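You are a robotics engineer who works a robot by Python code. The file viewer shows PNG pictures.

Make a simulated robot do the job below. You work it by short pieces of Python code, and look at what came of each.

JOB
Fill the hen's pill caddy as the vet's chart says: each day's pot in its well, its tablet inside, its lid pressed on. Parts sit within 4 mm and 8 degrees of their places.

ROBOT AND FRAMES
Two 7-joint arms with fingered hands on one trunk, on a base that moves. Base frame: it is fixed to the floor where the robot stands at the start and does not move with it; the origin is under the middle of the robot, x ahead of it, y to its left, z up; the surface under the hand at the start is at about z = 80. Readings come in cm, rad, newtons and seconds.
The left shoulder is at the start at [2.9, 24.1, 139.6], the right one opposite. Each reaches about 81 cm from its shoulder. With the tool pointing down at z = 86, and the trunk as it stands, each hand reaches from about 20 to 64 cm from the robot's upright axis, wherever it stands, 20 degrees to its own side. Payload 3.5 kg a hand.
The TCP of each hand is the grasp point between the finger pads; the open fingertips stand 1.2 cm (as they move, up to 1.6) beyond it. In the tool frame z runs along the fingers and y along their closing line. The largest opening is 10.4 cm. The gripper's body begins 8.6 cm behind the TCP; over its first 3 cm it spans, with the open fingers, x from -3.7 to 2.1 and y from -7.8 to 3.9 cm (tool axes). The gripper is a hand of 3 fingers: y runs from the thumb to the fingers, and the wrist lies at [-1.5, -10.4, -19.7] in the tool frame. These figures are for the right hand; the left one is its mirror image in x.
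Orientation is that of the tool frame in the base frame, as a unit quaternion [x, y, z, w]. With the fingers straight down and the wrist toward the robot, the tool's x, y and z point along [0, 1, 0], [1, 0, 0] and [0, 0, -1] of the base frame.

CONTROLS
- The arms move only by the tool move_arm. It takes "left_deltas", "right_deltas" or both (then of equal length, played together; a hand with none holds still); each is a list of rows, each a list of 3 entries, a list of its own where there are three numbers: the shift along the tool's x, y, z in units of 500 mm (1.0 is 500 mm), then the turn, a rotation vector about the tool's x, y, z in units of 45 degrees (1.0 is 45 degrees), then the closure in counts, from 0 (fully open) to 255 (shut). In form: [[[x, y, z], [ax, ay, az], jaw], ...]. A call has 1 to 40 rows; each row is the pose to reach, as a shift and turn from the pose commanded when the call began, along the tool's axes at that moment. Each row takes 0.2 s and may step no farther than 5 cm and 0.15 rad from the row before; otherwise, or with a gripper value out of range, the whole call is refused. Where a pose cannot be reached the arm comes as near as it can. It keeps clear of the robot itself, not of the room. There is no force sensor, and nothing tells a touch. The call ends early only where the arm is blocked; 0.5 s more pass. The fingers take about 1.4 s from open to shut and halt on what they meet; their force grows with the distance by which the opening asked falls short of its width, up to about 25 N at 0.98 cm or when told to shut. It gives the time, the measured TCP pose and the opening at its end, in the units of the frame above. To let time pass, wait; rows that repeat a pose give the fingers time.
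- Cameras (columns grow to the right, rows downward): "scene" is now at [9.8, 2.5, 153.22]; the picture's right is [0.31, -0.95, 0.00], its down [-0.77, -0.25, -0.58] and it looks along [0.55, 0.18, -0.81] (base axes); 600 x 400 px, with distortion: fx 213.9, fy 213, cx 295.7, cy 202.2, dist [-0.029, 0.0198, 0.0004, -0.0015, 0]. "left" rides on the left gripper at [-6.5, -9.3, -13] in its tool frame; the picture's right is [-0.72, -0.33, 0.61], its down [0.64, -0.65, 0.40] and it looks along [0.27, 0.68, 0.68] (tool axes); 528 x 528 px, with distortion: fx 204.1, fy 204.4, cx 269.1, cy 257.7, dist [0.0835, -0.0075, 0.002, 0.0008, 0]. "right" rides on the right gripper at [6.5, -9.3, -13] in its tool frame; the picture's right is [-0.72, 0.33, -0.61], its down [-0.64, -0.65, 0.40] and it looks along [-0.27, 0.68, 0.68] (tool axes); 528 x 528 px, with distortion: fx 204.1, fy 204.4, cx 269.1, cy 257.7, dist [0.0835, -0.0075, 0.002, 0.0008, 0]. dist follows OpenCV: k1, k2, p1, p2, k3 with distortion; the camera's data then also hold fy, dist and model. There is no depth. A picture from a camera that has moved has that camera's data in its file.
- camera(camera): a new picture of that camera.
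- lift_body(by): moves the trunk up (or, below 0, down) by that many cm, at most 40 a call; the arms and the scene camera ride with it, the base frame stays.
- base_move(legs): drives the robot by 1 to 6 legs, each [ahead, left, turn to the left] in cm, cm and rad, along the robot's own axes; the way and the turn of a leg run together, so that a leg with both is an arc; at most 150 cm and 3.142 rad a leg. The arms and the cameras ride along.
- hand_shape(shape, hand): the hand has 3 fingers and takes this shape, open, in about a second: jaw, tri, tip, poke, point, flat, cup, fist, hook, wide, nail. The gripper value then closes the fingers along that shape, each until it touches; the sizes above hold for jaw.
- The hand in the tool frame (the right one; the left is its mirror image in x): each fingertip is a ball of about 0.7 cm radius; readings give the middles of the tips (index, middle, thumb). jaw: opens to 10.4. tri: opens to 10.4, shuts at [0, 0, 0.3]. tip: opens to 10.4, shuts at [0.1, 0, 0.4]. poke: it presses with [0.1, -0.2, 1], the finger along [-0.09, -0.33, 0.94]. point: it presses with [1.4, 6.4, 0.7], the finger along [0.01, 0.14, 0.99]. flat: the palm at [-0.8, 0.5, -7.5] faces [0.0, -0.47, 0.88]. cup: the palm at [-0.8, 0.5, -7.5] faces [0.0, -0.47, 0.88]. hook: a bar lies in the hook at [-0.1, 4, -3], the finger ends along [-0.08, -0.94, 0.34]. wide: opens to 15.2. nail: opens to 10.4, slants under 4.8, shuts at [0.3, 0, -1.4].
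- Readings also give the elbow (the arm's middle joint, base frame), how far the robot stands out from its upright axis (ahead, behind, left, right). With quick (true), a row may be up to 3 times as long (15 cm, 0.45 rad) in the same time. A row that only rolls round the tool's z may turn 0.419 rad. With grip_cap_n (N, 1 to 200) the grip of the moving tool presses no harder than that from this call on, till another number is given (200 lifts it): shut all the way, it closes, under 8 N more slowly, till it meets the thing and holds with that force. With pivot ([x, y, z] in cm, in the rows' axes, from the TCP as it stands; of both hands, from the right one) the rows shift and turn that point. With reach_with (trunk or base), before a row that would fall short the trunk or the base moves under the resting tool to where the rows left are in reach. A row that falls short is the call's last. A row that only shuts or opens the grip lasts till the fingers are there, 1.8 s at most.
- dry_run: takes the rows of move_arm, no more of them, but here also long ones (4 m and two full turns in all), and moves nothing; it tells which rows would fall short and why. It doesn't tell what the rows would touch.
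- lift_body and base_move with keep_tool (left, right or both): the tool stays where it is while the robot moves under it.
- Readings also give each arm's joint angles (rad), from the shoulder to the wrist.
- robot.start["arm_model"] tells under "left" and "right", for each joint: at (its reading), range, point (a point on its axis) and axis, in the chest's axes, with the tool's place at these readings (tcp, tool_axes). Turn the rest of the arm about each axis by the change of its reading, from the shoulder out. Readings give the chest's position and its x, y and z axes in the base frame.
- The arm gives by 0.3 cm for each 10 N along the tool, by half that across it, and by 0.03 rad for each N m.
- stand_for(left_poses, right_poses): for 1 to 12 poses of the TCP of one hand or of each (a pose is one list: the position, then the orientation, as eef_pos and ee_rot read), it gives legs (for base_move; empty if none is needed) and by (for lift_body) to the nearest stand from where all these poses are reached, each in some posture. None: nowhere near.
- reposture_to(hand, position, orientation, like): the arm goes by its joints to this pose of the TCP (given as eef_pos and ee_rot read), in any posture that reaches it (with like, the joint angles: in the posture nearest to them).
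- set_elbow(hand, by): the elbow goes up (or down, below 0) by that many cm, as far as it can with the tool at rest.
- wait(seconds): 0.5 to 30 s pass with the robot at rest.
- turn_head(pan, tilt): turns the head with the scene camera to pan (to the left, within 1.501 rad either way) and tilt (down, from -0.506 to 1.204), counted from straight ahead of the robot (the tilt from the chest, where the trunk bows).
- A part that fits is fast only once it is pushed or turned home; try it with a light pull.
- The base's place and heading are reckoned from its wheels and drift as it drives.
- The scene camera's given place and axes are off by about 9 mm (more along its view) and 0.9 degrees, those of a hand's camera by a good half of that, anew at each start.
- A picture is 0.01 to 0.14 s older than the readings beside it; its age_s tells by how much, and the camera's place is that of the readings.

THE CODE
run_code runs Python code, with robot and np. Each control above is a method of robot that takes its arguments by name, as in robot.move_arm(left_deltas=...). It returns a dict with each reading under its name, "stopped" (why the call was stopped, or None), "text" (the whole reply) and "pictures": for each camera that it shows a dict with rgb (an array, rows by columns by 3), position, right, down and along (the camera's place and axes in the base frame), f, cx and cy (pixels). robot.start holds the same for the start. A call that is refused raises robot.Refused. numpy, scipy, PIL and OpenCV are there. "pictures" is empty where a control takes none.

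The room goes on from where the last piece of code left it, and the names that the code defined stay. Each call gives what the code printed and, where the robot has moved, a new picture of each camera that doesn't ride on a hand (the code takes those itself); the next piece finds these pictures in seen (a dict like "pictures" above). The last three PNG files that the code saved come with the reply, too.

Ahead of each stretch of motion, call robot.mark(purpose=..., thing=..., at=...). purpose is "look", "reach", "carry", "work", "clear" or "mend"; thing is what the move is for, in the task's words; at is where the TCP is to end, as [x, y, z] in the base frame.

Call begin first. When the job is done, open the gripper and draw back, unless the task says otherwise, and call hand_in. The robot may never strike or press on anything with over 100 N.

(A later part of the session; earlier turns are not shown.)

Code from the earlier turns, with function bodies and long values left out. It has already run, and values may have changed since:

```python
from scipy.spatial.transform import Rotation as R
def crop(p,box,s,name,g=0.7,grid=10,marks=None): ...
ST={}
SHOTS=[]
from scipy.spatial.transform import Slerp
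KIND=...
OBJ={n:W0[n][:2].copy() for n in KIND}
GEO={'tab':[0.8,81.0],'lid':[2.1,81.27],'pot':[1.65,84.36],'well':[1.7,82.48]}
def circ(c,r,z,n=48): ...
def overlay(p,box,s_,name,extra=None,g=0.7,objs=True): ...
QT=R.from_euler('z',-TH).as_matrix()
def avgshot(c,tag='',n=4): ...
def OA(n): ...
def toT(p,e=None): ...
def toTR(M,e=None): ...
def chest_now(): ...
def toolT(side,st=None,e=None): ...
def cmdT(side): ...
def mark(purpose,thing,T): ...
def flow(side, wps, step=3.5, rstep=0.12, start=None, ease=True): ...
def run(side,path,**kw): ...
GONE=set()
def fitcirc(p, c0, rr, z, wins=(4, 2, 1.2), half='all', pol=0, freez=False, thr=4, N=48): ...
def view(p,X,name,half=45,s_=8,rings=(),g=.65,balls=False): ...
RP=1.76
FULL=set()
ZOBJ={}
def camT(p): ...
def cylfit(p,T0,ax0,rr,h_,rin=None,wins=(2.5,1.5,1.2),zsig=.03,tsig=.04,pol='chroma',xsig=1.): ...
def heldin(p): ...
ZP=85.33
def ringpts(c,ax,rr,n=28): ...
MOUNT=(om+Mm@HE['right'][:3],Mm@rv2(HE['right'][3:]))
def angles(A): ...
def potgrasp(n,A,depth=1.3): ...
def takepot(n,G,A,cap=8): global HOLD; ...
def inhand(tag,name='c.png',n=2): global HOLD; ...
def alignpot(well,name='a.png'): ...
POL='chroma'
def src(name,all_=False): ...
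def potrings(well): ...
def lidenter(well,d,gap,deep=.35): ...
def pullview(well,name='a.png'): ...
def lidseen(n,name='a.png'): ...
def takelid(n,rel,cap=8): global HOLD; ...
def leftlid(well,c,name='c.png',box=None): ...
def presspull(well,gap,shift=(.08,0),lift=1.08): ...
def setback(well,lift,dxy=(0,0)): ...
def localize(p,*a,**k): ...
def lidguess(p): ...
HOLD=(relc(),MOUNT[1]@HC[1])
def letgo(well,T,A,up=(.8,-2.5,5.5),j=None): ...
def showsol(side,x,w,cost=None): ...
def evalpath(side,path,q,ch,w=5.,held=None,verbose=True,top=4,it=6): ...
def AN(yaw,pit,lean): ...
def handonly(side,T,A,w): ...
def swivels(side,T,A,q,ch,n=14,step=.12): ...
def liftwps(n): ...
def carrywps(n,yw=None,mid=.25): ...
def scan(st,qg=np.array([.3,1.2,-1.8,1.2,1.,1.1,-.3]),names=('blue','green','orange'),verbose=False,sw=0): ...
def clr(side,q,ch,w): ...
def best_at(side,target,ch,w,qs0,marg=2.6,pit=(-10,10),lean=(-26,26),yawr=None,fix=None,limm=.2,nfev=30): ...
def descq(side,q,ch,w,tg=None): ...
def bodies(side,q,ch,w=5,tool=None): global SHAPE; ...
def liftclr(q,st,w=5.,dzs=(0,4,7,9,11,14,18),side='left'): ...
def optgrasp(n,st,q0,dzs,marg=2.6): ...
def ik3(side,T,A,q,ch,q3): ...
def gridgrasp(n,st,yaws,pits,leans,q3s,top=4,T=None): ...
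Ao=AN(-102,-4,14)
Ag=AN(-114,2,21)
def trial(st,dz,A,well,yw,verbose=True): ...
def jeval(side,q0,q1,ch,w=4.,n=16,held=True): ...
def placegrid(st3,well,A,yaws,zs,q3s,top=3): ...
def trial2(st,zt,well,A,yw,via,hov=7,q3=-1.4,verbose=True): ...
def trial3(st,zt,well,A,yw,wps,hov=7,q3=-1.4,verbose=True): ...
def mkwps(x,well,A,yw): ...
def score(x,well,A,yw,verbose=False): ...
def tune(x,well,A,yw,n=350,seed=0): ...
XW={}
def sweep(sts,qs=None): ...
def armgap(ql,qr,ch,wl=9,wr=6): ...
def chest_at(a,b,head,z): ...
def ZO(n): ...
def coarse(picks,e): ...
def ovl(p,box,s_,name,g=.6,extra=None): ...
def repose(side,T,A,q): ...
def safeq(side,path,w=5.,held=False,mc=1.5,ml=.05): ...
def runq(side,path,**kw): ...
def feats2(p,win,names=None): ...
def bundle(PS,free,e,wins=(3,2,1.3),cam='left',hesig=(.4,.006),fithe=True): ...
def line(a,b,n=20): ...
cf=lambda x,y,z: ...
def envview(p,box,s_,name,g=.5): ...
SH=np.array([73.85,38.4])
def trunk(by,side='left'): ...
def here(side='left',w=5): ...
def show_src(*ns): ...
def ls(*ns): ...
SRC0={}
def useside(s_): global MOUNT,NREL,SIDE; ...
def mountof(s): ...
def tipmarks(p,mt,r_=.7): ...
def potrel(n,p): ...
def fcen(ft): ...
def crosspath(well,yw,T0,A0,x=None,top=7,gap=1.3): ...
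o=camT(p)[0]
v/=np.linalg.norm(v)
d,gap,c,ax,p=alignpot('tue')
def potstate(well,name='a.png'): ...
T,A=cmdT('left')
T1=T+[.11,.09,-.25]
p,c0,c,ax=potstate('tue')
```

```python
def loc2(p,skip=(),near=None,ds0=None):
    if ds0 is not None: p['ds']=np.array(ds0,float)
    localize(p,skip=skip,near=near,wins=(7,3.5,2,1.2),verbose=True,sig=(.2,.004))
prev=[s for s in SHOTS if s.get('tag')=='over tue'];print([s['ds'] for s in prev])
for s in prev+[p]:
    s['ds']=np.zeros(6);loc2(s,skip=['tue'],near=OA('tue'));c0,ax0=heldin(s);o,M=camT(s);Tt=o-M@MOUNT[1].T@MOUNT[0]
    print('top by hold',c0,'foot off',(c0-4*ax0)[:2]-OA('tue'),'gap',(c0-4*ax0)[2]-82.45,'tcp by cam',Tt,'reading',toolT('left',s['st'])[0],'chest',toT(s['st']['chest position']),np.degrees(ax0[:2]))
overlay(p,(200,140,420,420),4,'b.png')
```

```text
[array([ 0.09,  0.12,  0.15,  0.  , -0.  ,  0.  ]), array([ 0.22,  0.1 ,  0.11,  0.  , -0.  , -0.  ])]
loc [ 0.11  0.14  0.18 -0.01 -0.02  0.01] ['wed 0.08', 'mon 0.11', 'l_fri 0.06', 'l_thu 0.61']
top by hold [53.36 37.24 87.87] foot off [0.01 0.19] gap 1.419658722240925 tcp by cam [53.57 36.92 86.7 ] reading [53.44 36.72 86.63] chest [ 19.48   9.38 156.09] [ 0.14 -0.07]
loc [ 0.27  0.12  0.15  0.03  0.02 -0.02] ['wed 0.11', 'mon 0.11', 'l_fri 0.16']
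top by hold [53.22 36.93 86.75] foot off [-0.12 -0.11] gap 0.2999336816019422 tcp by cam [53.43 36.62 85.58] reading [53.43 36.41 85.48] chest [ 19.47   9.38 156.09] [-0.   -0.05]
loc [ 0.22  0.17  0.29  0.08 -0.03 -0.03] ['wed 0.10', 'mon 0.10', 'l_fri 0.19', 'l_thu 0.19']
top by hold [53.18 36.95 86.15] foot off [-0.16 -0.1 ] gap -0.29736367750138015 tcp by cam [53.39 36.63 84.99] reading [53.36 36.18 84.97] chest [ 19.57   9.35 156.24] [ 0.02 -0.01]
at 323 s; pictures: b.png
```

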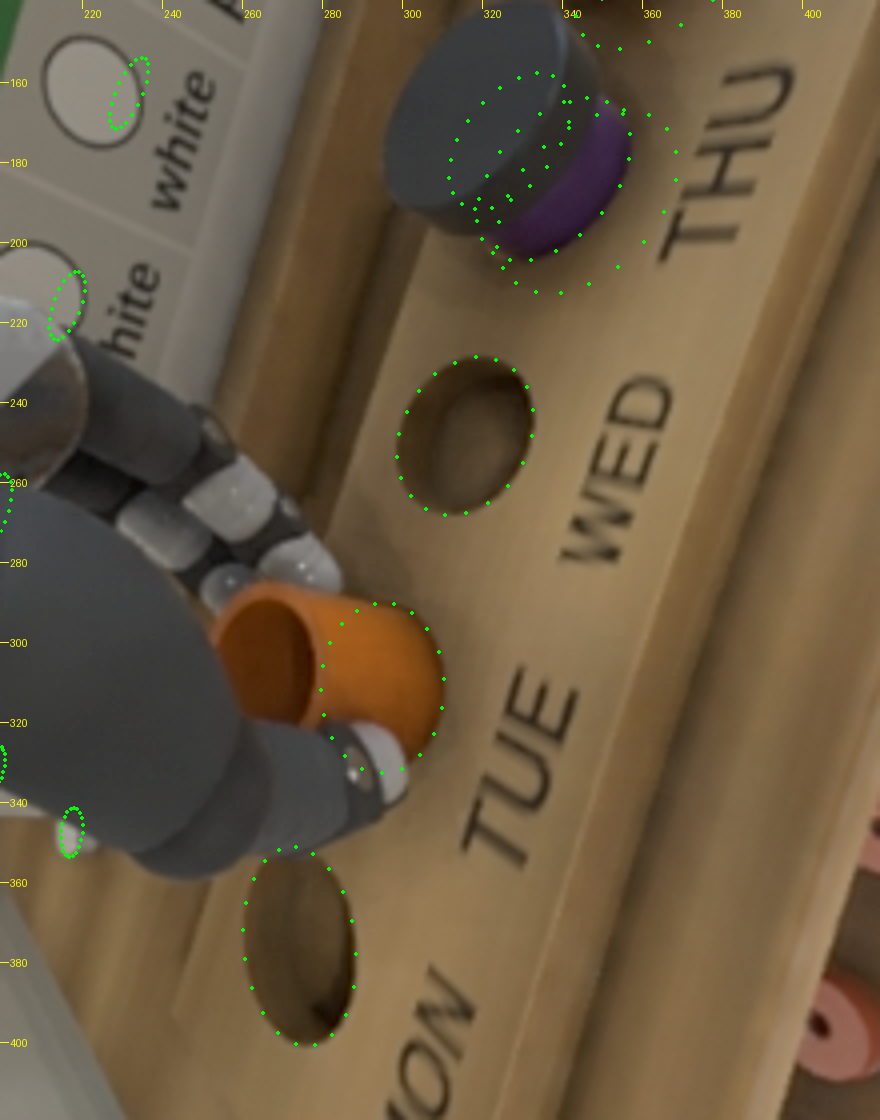

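```python
def tcpcam(p): o,M=camT(p);return o-M@MOUNT[1].T@MOUNT[0]
def potstate(well,name='a.png'):
    p=avgshot(SIDE,'pot at '+well,3);loc2(p,skip=[well],near=OA(well));c0,ax0=heldin(p);bt=c0-4*ax0
    print('top by hold',c0,'foot off',bt[:2]-OA(well),'gap',round(bt[2]-82.45,2),'tcp by cam - cmd',tcpcam(p)-cmdT(SIDE)[0],ST[SIDE+'_fingertips'])
    ex=np.concatenate([ringpts(c0,ax0,RP),ringpts(c0,ax0,1.43),ringpts(bt,ax0,RP),circ(OA(well),*GEO['well'],n=28)])@QT
    overlay(p,(240,270,330,345) if SIDE=='left' else (208,270,298,345),9,name,extra=ex,objs=False,g=.55);return p,c0
print('before',tcpcam(p)-cmdT('left')[0],'free was',np.array([53.43,36.62,85.58])-(T1-[.11,.09,-.25]))
T,A=cmdT('left');runq('left',[(T+[-.08,-.02,-.12],A,255),(T+[-.1,-.03,-.3],A,255)])
p,c0=potstate('tue')
```

```text
before [-0.21  0.07  0.29] free was [-0.06  0.15  0.19]
t 323.8 at [53.51 36.57 84.43] err [0.01 0.04 0.04] rot [-0.12  0.15 -0.25] w 2.62 el [ 49.7  37.1 131.6] chest 156.23
   q [-0.23  0.69 -1.51  0.92  2.24  0.93 -0.46]
loc [ 0.19  0.18  0.34  0.02 -0.03  0.05] ['wed 0.11', 'mon 0.10', 'l_fri 0.21', 'l_thu 0.21']
top by hold [53.28 37.06 85.7 ] foot off [-0.07  0.02] gap -0.75 tcp by cam - cmd [-0.01  0.22  0.14] [[-0.61, 1.76, 0.35], [1.0, 1.84, 0.43], [-0.14, -2.48, 0.3]]
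at 324 s; pictures: scene, a.png
```

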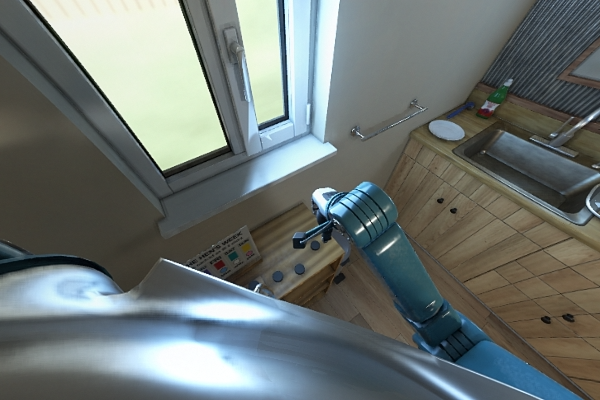

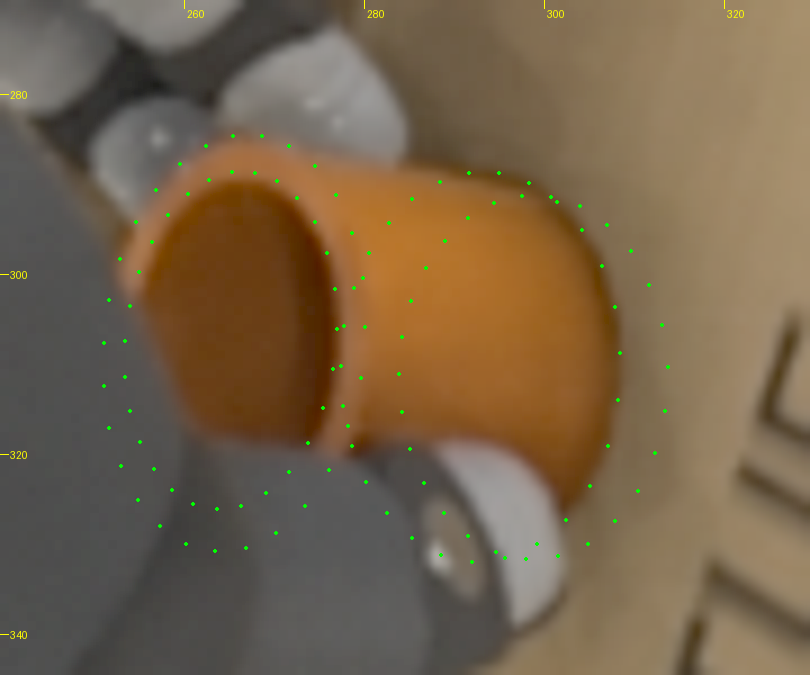

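```python
def seat(well,c,thing,nxt,jo=158):
    s_=SIDE;T,A=cmdT(s_);d=np.clip((OA(well)-c[:2])*.5,-.08,.08);T=T+[d[0],d[1],ZP-c[2]-.06]
    run(s_,[((T+cmdT(s_)[0])/2,A,255),(T,A,255)])
    mark('clear',thing,T+nxt)
    runq(s_,[(T,A,jo)]+flow(s_,[(T+[0,0,2.8],A,jo-5),(T+nxt,A,135)],step=2.4,start=(T,A,jo)))
    GONE.add(well);FULL.add(well)
    p=avgshot(s_,well+' placed');loc2(p,skip=[well],near=OA(well))
    f_=fitcirc(p,OA(well),GEO['pot'][0],ZP);print('placed',f_,fitcirc(p,OA(well),GEO['pot'][0],ZP,freez=True),'well',OA(well))
    n='p_'+well;KIND[n]='pot';OBJ[n]=(QT.T@f_[0])[:2];ZOBJ[n]=ZP
    view(p,np.r_[OA(well),84],'b.png',half=60,s_=6,rings=[(OA(well),*GEO['well']),(OA(well),GEO['pot'][0],ZP)]);return p
SRC0.pop('seat')
p=seat('tue',c0,'orange pot',np.array([0,0,7.]))
```

```text
t 324.3 at [53.49 36.54 84.17] err [-0.04  0.02  0.21] rot [-0.12  0.15 -0.25] w 2.65 el [ 49.4  37.4 131.5] chest 156.24
t 326.5 at [53.55 36.64 91.04] err [0.02 0.12 0.08] rot [-0.12 -0.1  -0.28] w 4.81 el [ 54.2  41.  137. ] chest 156.1
   q [-0.3   0.94 -1.47  1.39  2.31  1.08 -0.63]
loc [ 0.19  0.11  0.08 -0.   -0.04  0.01] ['wed 0.10', 'mon 0.10', 'l_sat 0.43', 'l_fri 0.29', 'l_thu 0.29']
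placed (array([53.38, 37.13, 85.33]), 48, 0.1) (array([53.3 , 37.1 , 85.44]), 48, 0.08) well [53.34 37.05]
at 327 s; pictures: scene, b.png
```

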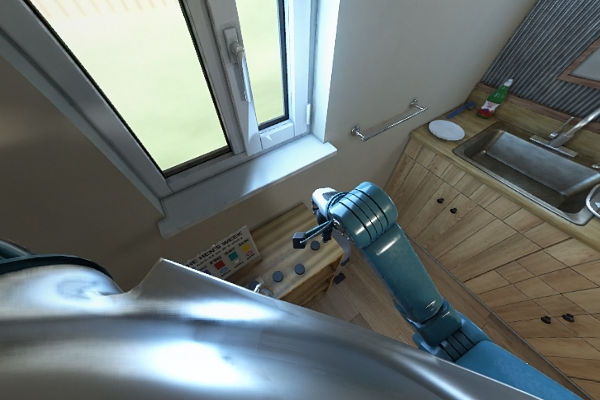

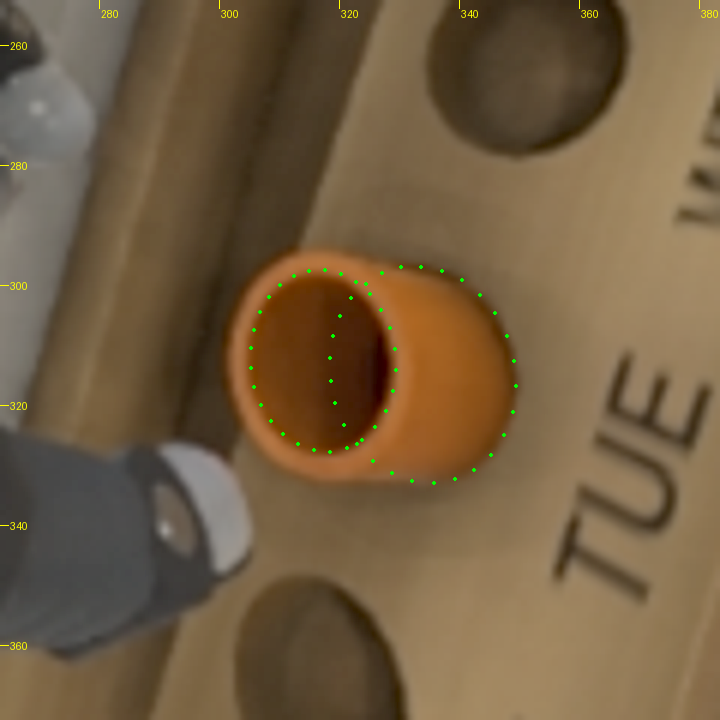

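```python
x=XW['tue'];T1,A1=np.array([71.5,35,110.]),AN(-103,2,14)
back=flow('left',[(x[6:9],AN(*x[9:12]),130),(x[0:3],AN(*x[3:6]),130),(T1,A1,130),(np.r_[SH,104.],Ao,130)],step=4.2,rstep=.135)
r=evalpath('left',back,np.array(ST['left_joint angles']),chest_now(),w=5)
ch139=(np.array([20.14,8.52,139.09]),np.array([[0.61,0.79,0.02],[-0.79,0.61,-0.02],[-0.03,0,1]]));ch139=(ch139[0],R.from_matrix(ch139[1]).as_matrix())
ch139=(toT(SHOTS[193]['st']['chest position']),toTR(np.array(SHOTS[193]['st']['chest axes']).T))
qs,e=ik3('left',np.r_[SH,87.],Ao,np.array(SHOTS[193]['st']['left_joint angles']),ch139,-1.0)
for n in('bluepot','green'):
  G=potgrasp(n,Ag);print(n,G)
  for q3 in(-1.0,-1.4,-1.7,-2.):
    P1=G+[0,0,3.2];q1,e=ik3('left',P1,Ag,qs,ch139,q3);ws,Ts,tl,sd=jeval('left',qs,q1,ch139,w=5,held=False);print(q3,q1.round(2),round(e,3),ws,Ts[[4,8,12]].round(1).tolist())
    evalpath('left',flow('left',[(G,Ag,130)],start=(P1,Ag,130),step=1.4),q1,ch139,w=5)
  print('rows');evalpath('left',flow('left',[(G+[0,0,3.2],Ag,130),(G,Ag,130)],start=(np.r_[SH,87.],Ao,130),step=1.4),qs,ch139,w=5)
```

```text
18 [('wrist-wall', (3.0, 17)), ('cam-lwall', (3.3, 17)), ('wrist-lwall', (3.4, 16)), ('tip-chart', (3.9, 11))] lim 0.61 (5, 0) q6 0.83 self 16.4 ik 0.0 dq 0.23 q [-0.01  1.45 -1.56  1.11  0.74  0.83 -0.03] el [ 63.  41. 150.]
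bluepot [73.29 29.96 83.16]
-1.0 [-0.33  1.38 -1.    1.19  0.5   0.8  -0.13] 0.0 [('cam-chart', 1.5), ('wrist-wall', 2.8), ('wrist-lwall', 3.3)] [[73.7, 36.2, 86.7], [73.5, 34.0, 86.5], [73.4, 31.7, 86.4]]
4 [('cam-chart', (1.6, 0)), ('index-foot', (2.1, 3)), ('wrist-wall', (2.7, 1)), ('tip-foot', (3.7, 0))] lim 0.84 (1, 0) q6 0.8 self 18.8 ik 0.0 dq 0.06 q [-0.24  1.25 -1.02  1.01  0.38  0.83 -0.07] el [ 61.  40. 127.]
-1.4 [-0.01  1.41 -1.4   1.19  0.64  0.83 -0.2 ] 0.0 [('cam-chart', 1.5), ('wrist-wall', 2.8), ('wrist-lwall', 3.3)] [[73.6, 36.2, 86.6], [73.5, 33.9, 86.4], [73.3, 31.7, 86.3]]
4 [('cam-chart', (1.6, 0)), ('index-foot', (2.1, 3)), ('wrist-wall', (2.8, 0)), ('tip-foot', (3.7, 0))] lim 0.98 (4, 3) q6 0.84 self 18.9 ik 0.0 dq 0.06 q [ 0.01  1.28 -1.41  1.01  0.59  0.87 -0.17] el [ 63.  39. 128.]
-1.7 [ 0.23  1.41 -1.7   1.19  0.73  0.86 -0.25] 0.0 [('cam-chart', 1.3), ('wrist-wall', 2.9), ('wrist-lwall', 3.3)] [[73.5, 36.1, 86.5], [73.2, 33.8, 86.3], [73.2, 31.5, 86.2]]
4 [('cam-chart', (1.6, 0)), ('index-foot', (2.1, 3)), ('wrist-wall', (2.9, 0)), ('tip-foot', (3.7, 0))] lim 0.86 (3, 3) q6 0.87 self 18.9 ik 0.0 dq 0.06 q [ 0.21  1.28 -1.71  1.01  0.74  0.9  -0.23] el [ 64.  38. 128.]
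-2.0 [ 0.47  1.39 -2.    1.19  0.82  0.89 -0.29] 0.0 [('cam-chart', 1.0), ('wrist-wall', 2.9), ('wrist-lwall', 3.3)] [[73.1, 35.9, 86.3], [72.8, 33.5, 86.0], [72.9, 31.4, 86.1]]
4 [('cam-chart', (1.6, 0)), ('index-foot', (2.1, 3)), ('wrist-wall', (2.9, 0)), ('tip-foot', (3.7, 0))] lim 0.56 (3, 3) q6 0.9 self 18.9 ik 0.0 dq 0.06 q [ 0.4   1.26 -2.01  1.01  0.88  0.95 -0.28] el [ 64.  36. 128.]
rows
10 [('cam-chart', (0.8, 4)), ('index-foot', (2.1, 9)), ('wrist-wall', (2.7, 7)), ('tip-foot', (3.3, 7))] lim 0.68 (1, 0) q6 0.74 self 18.8 ik 0.0 dq 0.07 q [-0.27  1.25 -0.97  1.01  0.35  0.82 -0.05] el [ 61.  40. 127.]
green [73.8  21.1  83.16]
-1.0 [-0.13  1.37 -1.    1.36  0.35  0.53  0.01] 0.0 [('cam-chart', 0.5), ('wrist-wall', 2.1), ('wrist-lwall', 3.3)] [[73.6, 34.0, 86.1], [73.5, 29.5, 85.7], [73.6, 24.7, 85.9]]
4 [('cam-chart', (1.6, 0)), ('wrist-wall', (2.1, 0)), ('index-foot', (2.1, 3)), ('tip-foot', (3.6, 0))] lim 1.03 (1, 0) q6 0.54 self 18.8 ik 0.0 dq 0.05 q [-0.07  1.25 -1.04  1.21  0.26  0.57  0.06] el [ 63.  38. 127.]
-1.4 [ 0.19  1.4  -1.4   1.36  0.53  0.56 -0.11] 0.0 [('cam-chart', 0.6), ('wrist-wall', 2.2), ('wrist-lwall', 3.3)] [[73.7, 33.9, 86.1], [73.7, 29.3, 85.8], [73.7, 24.6, 85.9]]
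4 [('cam-chart', (1.6, 0)), ('index-foot', (2.1, 3)), ('wrist-wall', (2.2, 0)), ('tip-foot', (3.6, 0))] lim 1.15 (3, 3) q6 0.57 self 18.9 ik 0.0 dq 0.05 q [ 0.19  1.28 -1.41  1.21  0.51  0.61 -0.09] el [ 64.  37. 128.]
-1.7 [ 0.44  1.4  -1.7   1.36  0.65  0.59 -0.18] 0.0 [('cam-chart', 0.5), ('wrist-wall', 2.3), ('wrist-lwall', 3.3)] [[73.7, 33.7, 86.0], [73.6, 29.0, 85.6], [73.7, 24.4, 85.8]]
4 [('cam-chart', (1.6, 0)), ('index-foot', (2.1, 3)), ('wrist-wall', (2.3, 0)), ('tip-foot', (3.6, 0))] lim 0.86 (3, 3) q6 0.6 self 18.9 ik 0.0 dq 0.05 q [ 0.4   1.28 -1.71  1.21  0.67  0.64 -0.18] el [ 65.  36. 128.]
-2.0 [ 0.68  1.38 -2.    1.36  0.76  0.62 -0.24] 0.0 [('cam-chart', 0.2), ('wrist-wall', 2.4), ('wrist-lwall', 3.3)] [[73.5, 33.5, 85.8], [73.3, 28.6, 85.4], [73.5, 24.1, 85.7]]
4 [('cam-chart', (1.6, 0)), ('index-foot', (2.1, 3)), ('wrist-wall', (2.4, 0)), ('tip-foot', (3.6, 0))] lim 0.57 (3, 1) q6 0.63 self 18.9 ik 0.0 dq 0.05 q [ 0.61  1.26 -2.    1.21  0.83  0.69 -0.26] el [ 66.  35. 129.]
rows
16 [('cam-chart', (0.2, 4)), ('wrist-wall', (2.1, 13)), ('index-foot', (2.1, 15)), ('tip-foot', (3.3, 13))] lim 0.68 (1, 0) q6 0.49 self 18.8 ik 0.0 dq 0.07 q [-0.11  1.24 -0.97  1.21  0.21  0.57  0.09] el [ 62.  39. 127.]
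at 327 s; pictures: none, as the robot has not moved
```

```python
def strip(n,A,at=73.85,zt=87.,bt=38.0,hover=3.2,fr=1.):
    G=potgrasp(n,A);return [(np.array([at,bt,zt]),A,130),(np.array([at,G[1]+1.5,zt]),A,130),(G+[0,0,hover-.4],A,130),(G,A,130)]
res_=[]
for yaw in(-108,-112,-116,-120,-124):
  for pit in(-3,0,3,6):
    for lean in(15,18,21,24,27):
        A=AN(yaw,pit,lean);out=[]
        for n in('bluepot','green'):
            G=potgrasp(n,A);r=evalpath('left',[(G+[0,0,3.5],A,130),(G,A,130)],qs,ch139,w=5,verbose=False,it=15);out.append(r['ws'][:3])
        res_.append((min(o[0][1][0] for o in out),out[0][0][1][0],yaw,pit,lean,out))
res_.sort(key=lambda a:-a[0])
for r in res_[:8]: print(r)
res_.sort(key=lambda a:-a[1]);print()
for r in res_[:5]: print(r)
```

```text
(1.8, 1.8, -116, 0, 21, [[('cam-chart', (1.8, 0)), ('index-foot', (1.9, 1)), ('wrist-wall', (2.5, 1))], [('cam-chart', (1.8, 0)), ('index-foot', (1.9, 1)), ('wrist-wall', (2.0, 0))]])
(1.6, 1.8, -116, -3, 18, [[('cam-chart', (1.8, 0)), ('index-foot', (1.8, 1)), ('wrist-wall', (2.0, 1))], [('wrist-wall', (1.6, 0)), ('cam-chart', (1.8, 0)), ('index-foot', (1.8, 1))]])
(1.6, 1.6, -116, 3, 24, [[('forearm-chart', (1.6, 1)), ('cam-chart', (1.9, 0)), ('index-foot', (2.0, 1))], [('cam-chart', (1.7, 0)), ('forearm-chart', (1.7, 1)), ('index-foot', (1.9, 1))]])
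(1.6, 1.6, -120, 0, 24, [[('index-foot', (1.6, 1)), ('forearm-chart', (2.1, 1)), ('palm-chart', (2.5, 0))], [('index-foot', (1.6, 1)), ('wrist-wall', (2.0, 0)), ('forearm-chart', (2.1, 1))]])
(1.5, 1.5, -112, 3, 18, [[('cam-chart', (1.5, 0)), ('wrist-wall', (2.1, 0)), ('index-foot', (2.4, 1))], [('wrist-wall', (1.5, 0)), ('cam-chart', (1.5, 0)), ('index-foot', (2.3, 1))]])
(1.5, 2.1, -116, 3, 21, [[('wrist-wall', (2.1, 1)), ('index-foot', (2.1, 1)), ('cam-chart', (2.2, 0))], [('wrist-wall', (1.5, 0)), ('index-foot', (2.0, 1)), ('cam-chart', (2.1, 0))]])
(1.5, 1.5, -116, 6, 24, [[('forearm-chart', (1.5, 1)), ('index-foot', (2.1, 1)), ('cam-chart', (2.3, 0))], [('forearm-chart', (1.7, 1)), ('cam-chart', (2.0, 0)), ('wrist-wall', (2.0, 1))]])
(1.5, 1.5, -120, -3, 21, [[('index-foot', (1.5, 1)), ('wrist-wall', (2.2, 0)), ('cam-chart', (2.5, 0))], [('index-foot', (1.5, 1)), ('wrist-wall', (1.7, 0)), ('cam-chart', (2.4, 0))]])

(1.5, 2.1, -116, 3, 21, [[('wrist-wall', (2.1, 1)), ('index-foot', (2.1, 1)), ('cam-chart', (2.2, 0))], [('wrist-wall', (1.5, 0)), ('index-foot', (2.0, 1)), ('cam-chart', (2.1, 0))]])
(1.8, 1.8, -116, 0, 21, [[('cam-chart', (1.8, 0)), ('index-foot', (1.9, 1)), ('wrist-wall', (2.5, 1))], [('cam-chart', (1.8, 0)), ('index-foot', (1.9, 1)), ('wrist-wall', (2.0, 0))]])
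(1.6, 1.8, -116, -3, 18, [[('cam-chart', (1.8, 0)), ('index-foot', (1.8, 1)), ('wrist-wall', (2.0, 1))], [('wrist-wall', (1.6, 0)), ('cam-chart', (1.8, 0)), ('index-foot', (1.8, 1))]])
(1.5, 1.8, -120, 3, 24, [[('index-foot', (1.8, 1)), ('wrist-wall', (2.1, 0)), ('forearm-chart', (2.2, 1))], [('wrist-wall', (1.5, 0)), ('index-foot', (1.8, 1)), ('forearm-chart', (2.3, 1))]])
(1.1, 1.7, -112, 6, 18, [[('wrist-wall', (1.7, 0)), ('cam-chart', (1.9, 0)), ('forearm-chart', (2.4, 1))], [('wrist-wall', (1.1, 0)), ('cam-chart', (1.8, 0)), ('index-foot', (2.5, 1))]])
at 327 s; pictures: none, as the robot has not moved
```

```python
Ab=AN(-116,2,21)
for A in(Ab,AN(-112,0,19),AN(-109,-1,17.5)):
  for sh in((73.6,38.4),(73.4,37.),(73.4,39.5)):
    out=[]
    for z,zc in((104,156),(100,152),(96,148),(92,144),(87,139)):
        ch=chest_at(19.33,9.59,-52.2,zc);q,e=ik3('left',np.r_[sh,z],A,qs,ch,-1.0);r=evalpath('left',[(np.r_[sh,z],A,130)],q,ch,w=5,verbose=False);out.append([(k,v[0]) for k,v in r['ws'][:2]])
    print(angles(A),sh,out)
```

```text
[-116.      2.     20.99] (73.6, 38.4) [[('cam-lwall', -0.1), ('wrist-wall', 1.9)], [('cam-lwall', -0.1), ('wrist-wall', 1.9)], [('cam-lwall', -0.1), ('wrist-wall', 1.9)], [('cam-lwall', -0.1), ('wrist-wall', 1.9)], [('cam-lwall', -0.1), ('wrist-wall', 1.9)]]
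[-116.      2.     20.99] (73.4, 37.0) [[('cam-lwall', 1.3), ('wrist-wall', 2.1)], [('cam-lwall', 1.3), ('wrist-wall', 2.1)], [('cam-lwall', 1.3), ('index-chart', 2.1)], [('cam-lwall', 1.3), ('wrist-wall', 2.2)], [('cam-lwall', 1.3), ('wrist-wall', 2.2)]]
[-116.      2.     20.99] (73.4, 39.5) [[('cam-lwall', -1.2), ('wrist-wall', 2.1)], [('cam-lwall', -1.2), ('wrist-wall', 2.1)], [('cam-lwall', -1.2), ('wrist-wall', 2.1)], [('cam-lwall', -1.2), ('wrist-wall', 2.1)], [('cam-lwall', -1.2), ('wrist-wall', 2.1)]]
[-112.    0.   19.] (73.6, 38.4) [[('cam-lwall', 0.8), ('wrist-wall', 2.5)], [('cam-lwall', 0.8), ('wrist-wall', 2.5)], [('cam-lwall', 0.8), ('wrist-wall', 2.5)], [('cam-lwall', 0.8), ('wrist-wall', 2.5)], [('cam-lwall', 0.8), ('wrist-wall', 2.5)]]
[-112.    0.   19.] (73.4, 37.0) [[('cam-lwall', 2.2), ('wrist-wall', 2.7)], [('cam-lwall', 2.2), ('index-chart', 2.4)], [('cam-lwall', 2.2), ('index-chart', 2.3)], [('cam-lwall', 2.2), ('wrist-wall', 2.7)], [('cam-lwall', 2.2), ('wrist-wall', 2.7)]]
[-112.    0.   19.] (73.4, 39.5) [[('cam-lwall', -0.3), ('wrist-wall', 2.7)], [('cam-lwall', -0.3), ('index-chart', 2.5)], [('cam-lwall', -0.3), ('index-chart', 2.4)], [('cam-lwall', -0.3), ('wrist-wall', 2.7)], [('cam-lwall', -0.3), ('wrist-wall', 2.7)]]
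[-109.    -1.    17.5] (73.6, 38.4) [[('cam-lwall', 1.5), ('wrist-wall', 2.7)], [('cam-lwall', 1.5), ('wrist-wall', 2.7)], [('cam-lwall', 1.5), ('wrist-wall', 2.7)], [('cam-lwall', 1.5), ('wrist-wall', 2.7)], [('cam-lwall', 1.5), ('wrist-wall', 2.7)]]
[-109.    -1.    17.5] (73.4, 37.0) [[('cam-lwall', 2.9), ('wrist-wall', 2.9)], [('index-chart', 2.6), ('cam-lwall', 2.9)], [('index-chart', 2.5), ('cam-lwall', 2.9)], [('cam-lwall', 2.9), ('wrist-wall', 3.0)], [('cam-lwall', 2.9), ('wrist-wall', 3.0)]]
[-109.    -1.    17.5] (73.4, 39.5) [[('cam-lwall', 0.4), ('wrist-wall', 2.9)], [('cam-lwall', 0.4), ('index-chart', 2.7)], [('cam-lwall', 0.4), ('index-chart', 2.6)], [('cam-lwall', 0.4), ('wrist-wall', 2.9)], [('cam-lwall', 0.4), ('wrist-wall', 3.0)]]
at 327 s; pictures: none, as the robot has not moved
```

```python
def Amix(s,A1=Ab): return Slerp([0,1],R.from_matrix(np.array([Ao,A1])))(s).as_matrix()
for b in(38.4,37.5,36.5,35.5,34.5,33.5,32.5,31.5):
    best=[]
    for s in np.arange(0,1.01,.125):
        for a in(73.2,73.5,73.8,74.1):
            r=evalpath('left',[(np.array([a,b,87.]),Amix(s),130)],qs,ch139,w=5,verbose=False,it=12);best.append((r['cl'],s,a,[(k,v[0]) for k,v in r['ws'][:3]]))
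    best.sort(key=lambda a:-a[0]);print(b,best[0],[x[:3] for x in best[1:4]])
```

```text
38.4 (3.3, np.float64(0.0), 73.2, [('wrist-chart', 3.3), ('cam-lwall', 3.3), ('wrist-wall', 3.6)]) [(3.3, np.float64(0.0), 73.5), (3.0, np.float64(0.0), 73.8), (2.8, np.float64(0.125), 73.2)]
37.5 (3.2, np.float64(0.25), 73.2, [('cam-lwall', 3.2), ('wrist-chart', 3.3), ('wrist-wall', 3.4)]) [(3.1, np.float64(0.25), 73.5), (3.0, np.float64(0.125), 73.5), (2.9, np.float64(0.125), 73.2)]
36.5 (3.1, np.float64(0.5), 73.2, [('wrist-wall', 3.1), ('wrist-chart', 3.3), ('cam-lwall', 3.4)]) [(3.0, np.float64(0.375), 73.2), (3.0, np.float64(0.375), 73.5), (2.9, np.float64(0.625), 73.2)]
35.5 (3.0, np.float64(0.625), 73.2, [('wrist-wall', 3.0), ('cam-chart', 3.1), ('cam-lwall', 3.9)]) [(2.8, np.float64(0.5), 73.5), (2.8, np.float64(0.75), 73.2), (2.6, np.float64(0.5), 73.2)]
34.5 (2.8, np.float64(0.75), 73.2, [('wrist-wall', 2.8), ('cam-chart', 2.8), ('cam-lwall', 4.5)]) [(2.6, np.float64(0.625), 73.5), (2.6, np.float64(0.875), 73.2), (2.5, np.float64(0.75), 73.5)]
33.5 (2.6, np.float64(0.875), 73.2, [('wrist-wall', 2.6), ('cam-chart', 2.7), ('tip-foot', 4.5)]) [(2.4, np.float64(0.75), 73.5), (2.4, np.float64(1.0), 73.2), (2.3, np.float64(0.875), 73.5)]
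32.5 (2.4, np.float64(1.0), 73.2, [('wrist-wall', 2.4), ('cam-chart', 2.6), ('tip-foot', 4.4)]) [(2.3, np.float64(0.875), 73.5), (2.2, np.float64(0.75), 73.8), (2.2, np.float64(0.875), 73.2)]
31.5 (2.3, np.float64(1.0), 73.2, [('cam-chart', 2.3), ('wrist-wall', 2.4), ('tip-foot', 4.3)]) [(2.2, np.float64(0.875), 73.5), (2.1, np.float64(1.0), 73.5), (2.0, np.float64(0.75), 73.8)]
at 327 s; pictures: none, as the robot has not moved
```

```python
SH=np.array([73.6,38.3]);Gb=potgrasp('bluepot',Ab);mark('reach','blue pot',Gb)
back=flow('left',[(x[6:9],AN(*x[9:12]),130),(x[0:3],AN(*x[3:6]),130),(T1,A1,130),(np.r_[SH,104.],Ao,130)],step=4.2,rstep=.135)
safeq('left',back,mc=2.5);runq('left',back);here()
trunk(-17);here()
STRIP=[(np.array([73.3,36.5,87.]),Amix(.5)),(np.array([73.25,34.5,86.9]),Amix(.78)),(np.array([73.3,32.5,86.7]),Ab)]
path=flow('left',[(a,b,130) for a,b in STRIP]+[(Gb+[0,0,3.0],Ab,130)],step=2.2,rstep=.07);r=safeq('left',path,mc=1.8)
p=avgshot('left','shaft 2',2);loc2(p,near=OA('bluepot'));overlay(p,(0,0,528,528),2,'b.png')
```

```text
18 [('wrist-wall', (3.3, 17)), ('cam-lwall', (3.4, 17)), ('wrist-lwall', (3.5, 16)), ('tip-chart', (3.9, 11))] lim 0.61 (5, 0) q6 0.83 self 16.4 ik 0.0 dq 0.23 q [-0.01  1.45 -1.56  1.12  0.75  0.83 -0.05] el [ 63.  41. 150.]
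t 330.6 at [ 73.52  38.27 104.1 ] err [-0.08 -0.03  0.1 ] rot [-0.07 -0.26  0.03] w 4.96 el [ 63.1  40.8 149.4] chest 156.15
   q [-0.05  1.45 -1.52  1.13  0.75  0.83 -0.05]
[('cam-lwall', 3.4), ('wrist-wall', 3.4), ('wrist-lwall', 3.4), ('flange-wall', 3.9), ('index-chart', 4.3), ('forearm-lwall', 4.6)]
trunk 2.6 s moved [  0.07   0.11 -17.03] rot [ 0.19  0.32 -0.09] at [73.59 38.38 87.07] q [-0.3   1.45 -1.22  1.13  0.7   0.82 -0.04] el [ 63.1  41.1 132.9] chest [ 20.08   8.58 139.02]
[('wrist-wall', 3.2), ('cam-lwall', 3.3), ('cam-chart', 3.4), ('wrist-lwall', 3.4), ('wrist-chart', 3.6), ('flange-wall', 3.8)]
7 [('cam-chart', (2.1, 6)), ('wrist-wall', (2.3, 5)), ('cam-lwall', (3.1, 0)), ('wrist-chart', (3.4, 2))] lim 0.84 (1, 0) q6 0.83 self 19.4 ik 0.0 dq 0.05 q [-0.18  1.38 -1.17  1.16  0.51  0.83 -0.14] el [ 63.  40. 131.]
loc [ 0.1  -0.08 -0.   -0.03 -0.03 -0.02] ['w2 0.20', 'pinkM 0.20']
at 333 s; pictures: scene, b.png
```

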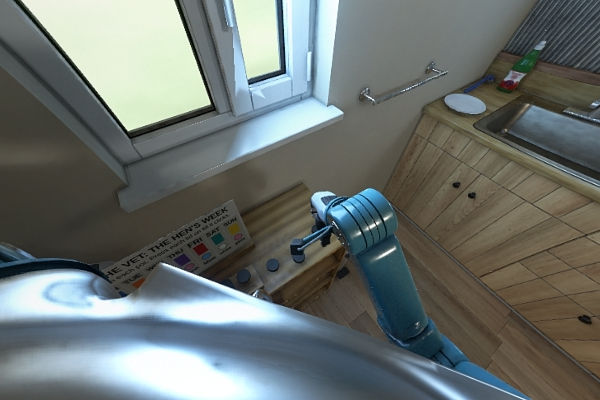

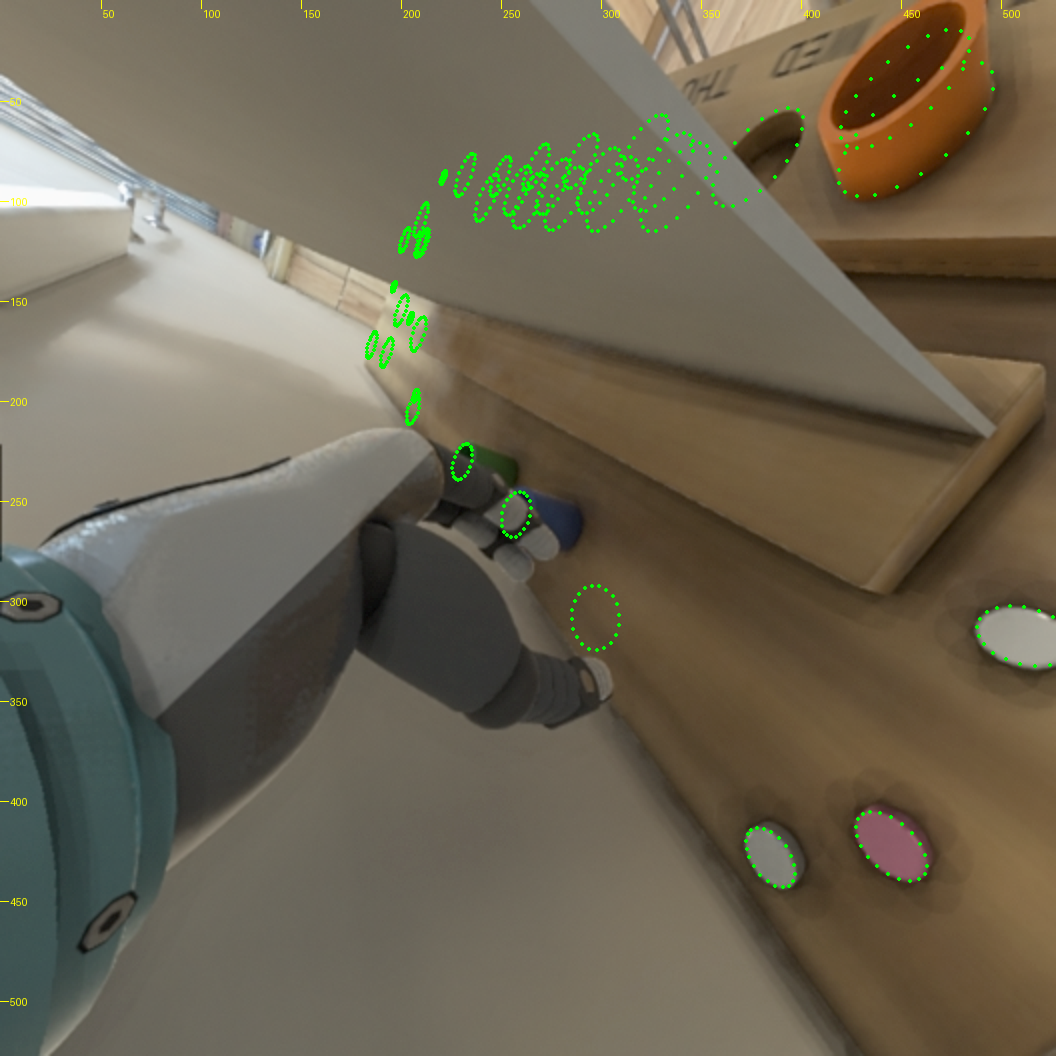

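```python
runq('left',path);here()
p=avgshot('left','pre blue pot',3);X=potrel('bluepot',p);view(p,np.r_[OA('bluepot'),83],'a.png',half=50,s_=7,rings=[(OA('bluepot'),*GEO['pot'])])
overlay(p,(0,0,528,528),2,'b.png')
G=X-[0,0,1.3]-Ab@np.array([.0,0,.37]);print(G,Gb);r=safeq('left',flow('left',[(G,Ab,130)],step=1.4))
```

```text
t 335.1 at [73.36 29.85 86.24] err [ 0.07 -0.12  0.08] rot [-0.15  0.1  -0.13] w 4.96 el [ 62.9  40.2 130.9] chest 139.01
   q [-0.18  1.38 -1.16  1.15  0.5   0.83 -0.13]
[('cam-chart', 2.2), ('wrist-wall', 2.2), ('index-chart', 3.0), ('palm-chart', 3.0), ('wrist-chart', 3.3), ('flange-wall', 3.3)]
bluepot [73.5  29.87 84.16] {1: (13, -0.3), 2: (20, -0.03), 3: (20, -0.4), 4: (48, -0.02)} ds [ 0.03 -0.1   0.12] rel [-0.51  0.04  1.99] top in cmd coords [73.46 29.77 84.12]
[73.35 29.83 83.16] [73.29 29.97 83.16]
4 [('index-foot', (2.1, 3)), ('cam-chart', (2.2, 0)), ('wrist-wall', (2.2, 2)), ('forearm-chart', (2.6, 3))] lim 0.96 (4, 3) q6 0.83 self 18.8 ik 0.0 dq 0.06 q [-0.13  1.26 -1.17  1.    0.42  0.86 -0.09] el [ 62.  39. 127.]
at 335 s; pictures: scene, a.png, b.png
```

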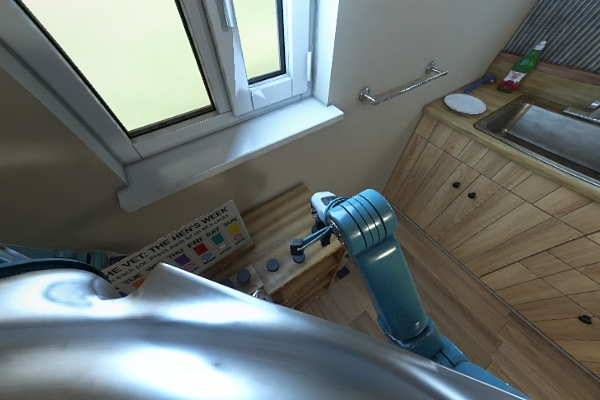

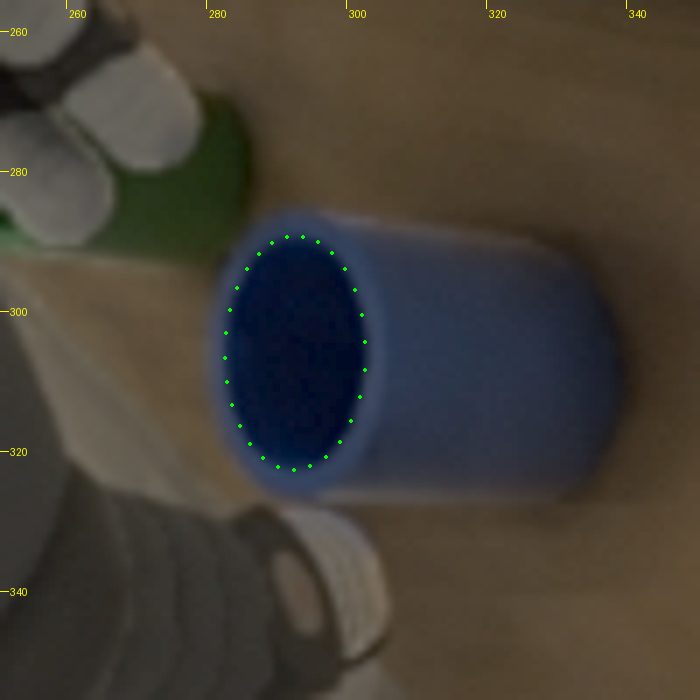

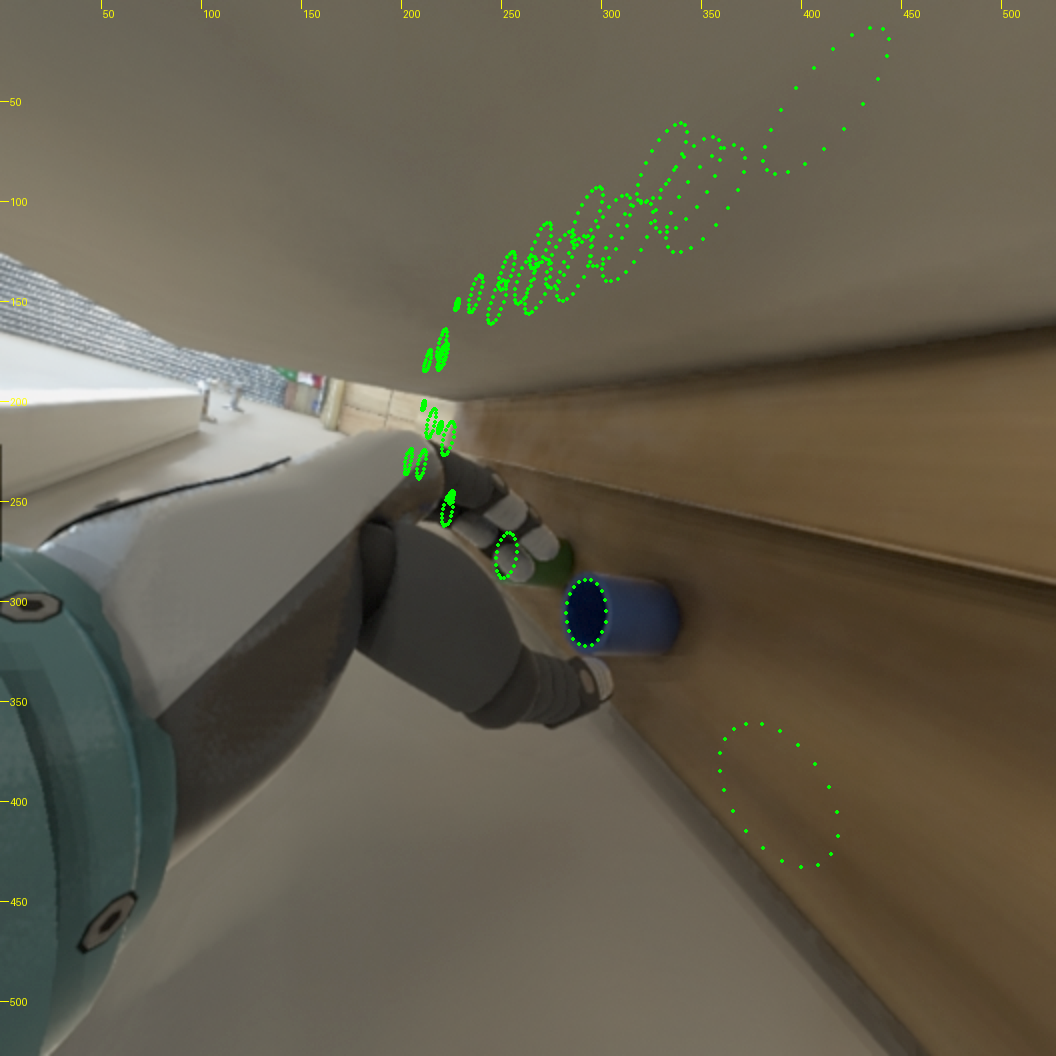

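```python
mark('reach','blue pot',G)
p=takepot('bluepot',G,Ab);print(fcen(ST['left_fingertips']))
W=np.r_[OA('mon'),84.4];mark('carry','blue pot to the MON well',W)
path=flow('left',[(G+[0,.3,1.5],Ab,255),(np.array([73.3,32.,86.2]),Ab,255)],step=1.3);safeq('left',path,w=2.9);runq('left',path)
p,c,ax=inhand('blue lifted');print(HOLD,ST['left_fingertips'],fcen(ST['left_fingertips']))
```

```text
t 337.5 at [73.41 29.79 83.25] err [ 0.06 -0.05  0.09] rot [-0.17  0.13 -0.  ] w 2.97 el [ 61.9  39.3 127.2] chest 139.01
pot [73.44 30.43 84.12] map [73.51 29.85] tilt [-0.03  1.69] {1: (10, 0.42), 2: (20, 0.12), 3: (12, -0.09), 4: (26, 0.25)} in tool [ 0.34 -0.26 -1.14] by tcp reading [ 0.08 -0.55 -0.93] [[-0.63, 2.11, 0.4], [1.11, 2.2, 0.41], [-0.08, -2.39, 0.35]]
[ 0.35 -0.05  2.38]
5 [('wrist-wall', (2.2, 0)), ('cam-chart', (2.4, 1)), ('index-foot', (2.6, 0)), ('tip-foot', (4.3, 3))] lim 0.93 (1, 4) q6 0.85 self 19.0 ik 0.0 dq 0.05 q [-0.23  1.37 -1.16  1.1   0.51  0.89 -0.15] el [ 63.  40. 130.]
t 338.9 at [73.43 31.85 86.17] err [ 0.13 -0.15 -0.03] rot [-0.17  0.13 -0.  ] w 2.78 el [ 63.   40.3 130.3] chest 139.01
   q [-0.22  1.36 -1.16  1.08  0.5   0.9  -0.14]
blue lifted shift in tool [-0.02  0.02  0.  ] tilt [0.12 0.43] {1: (8, 0.02), 2: (16, 0.05), 3: (10, -0.11), 4: (25, 0.07)} 2.78
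(array([ 0.32, -0.24, -1.13]), array([ 0.36,  0.03, -0.93])) [[-0.59, 2.04, 0.52], [1.11, 2.2, 0.41], [-0.07, -2.49, 0.32]] [ 0.47 -0.13  2.42]
at 339 s; pictures: scene, b.png, c.png
```

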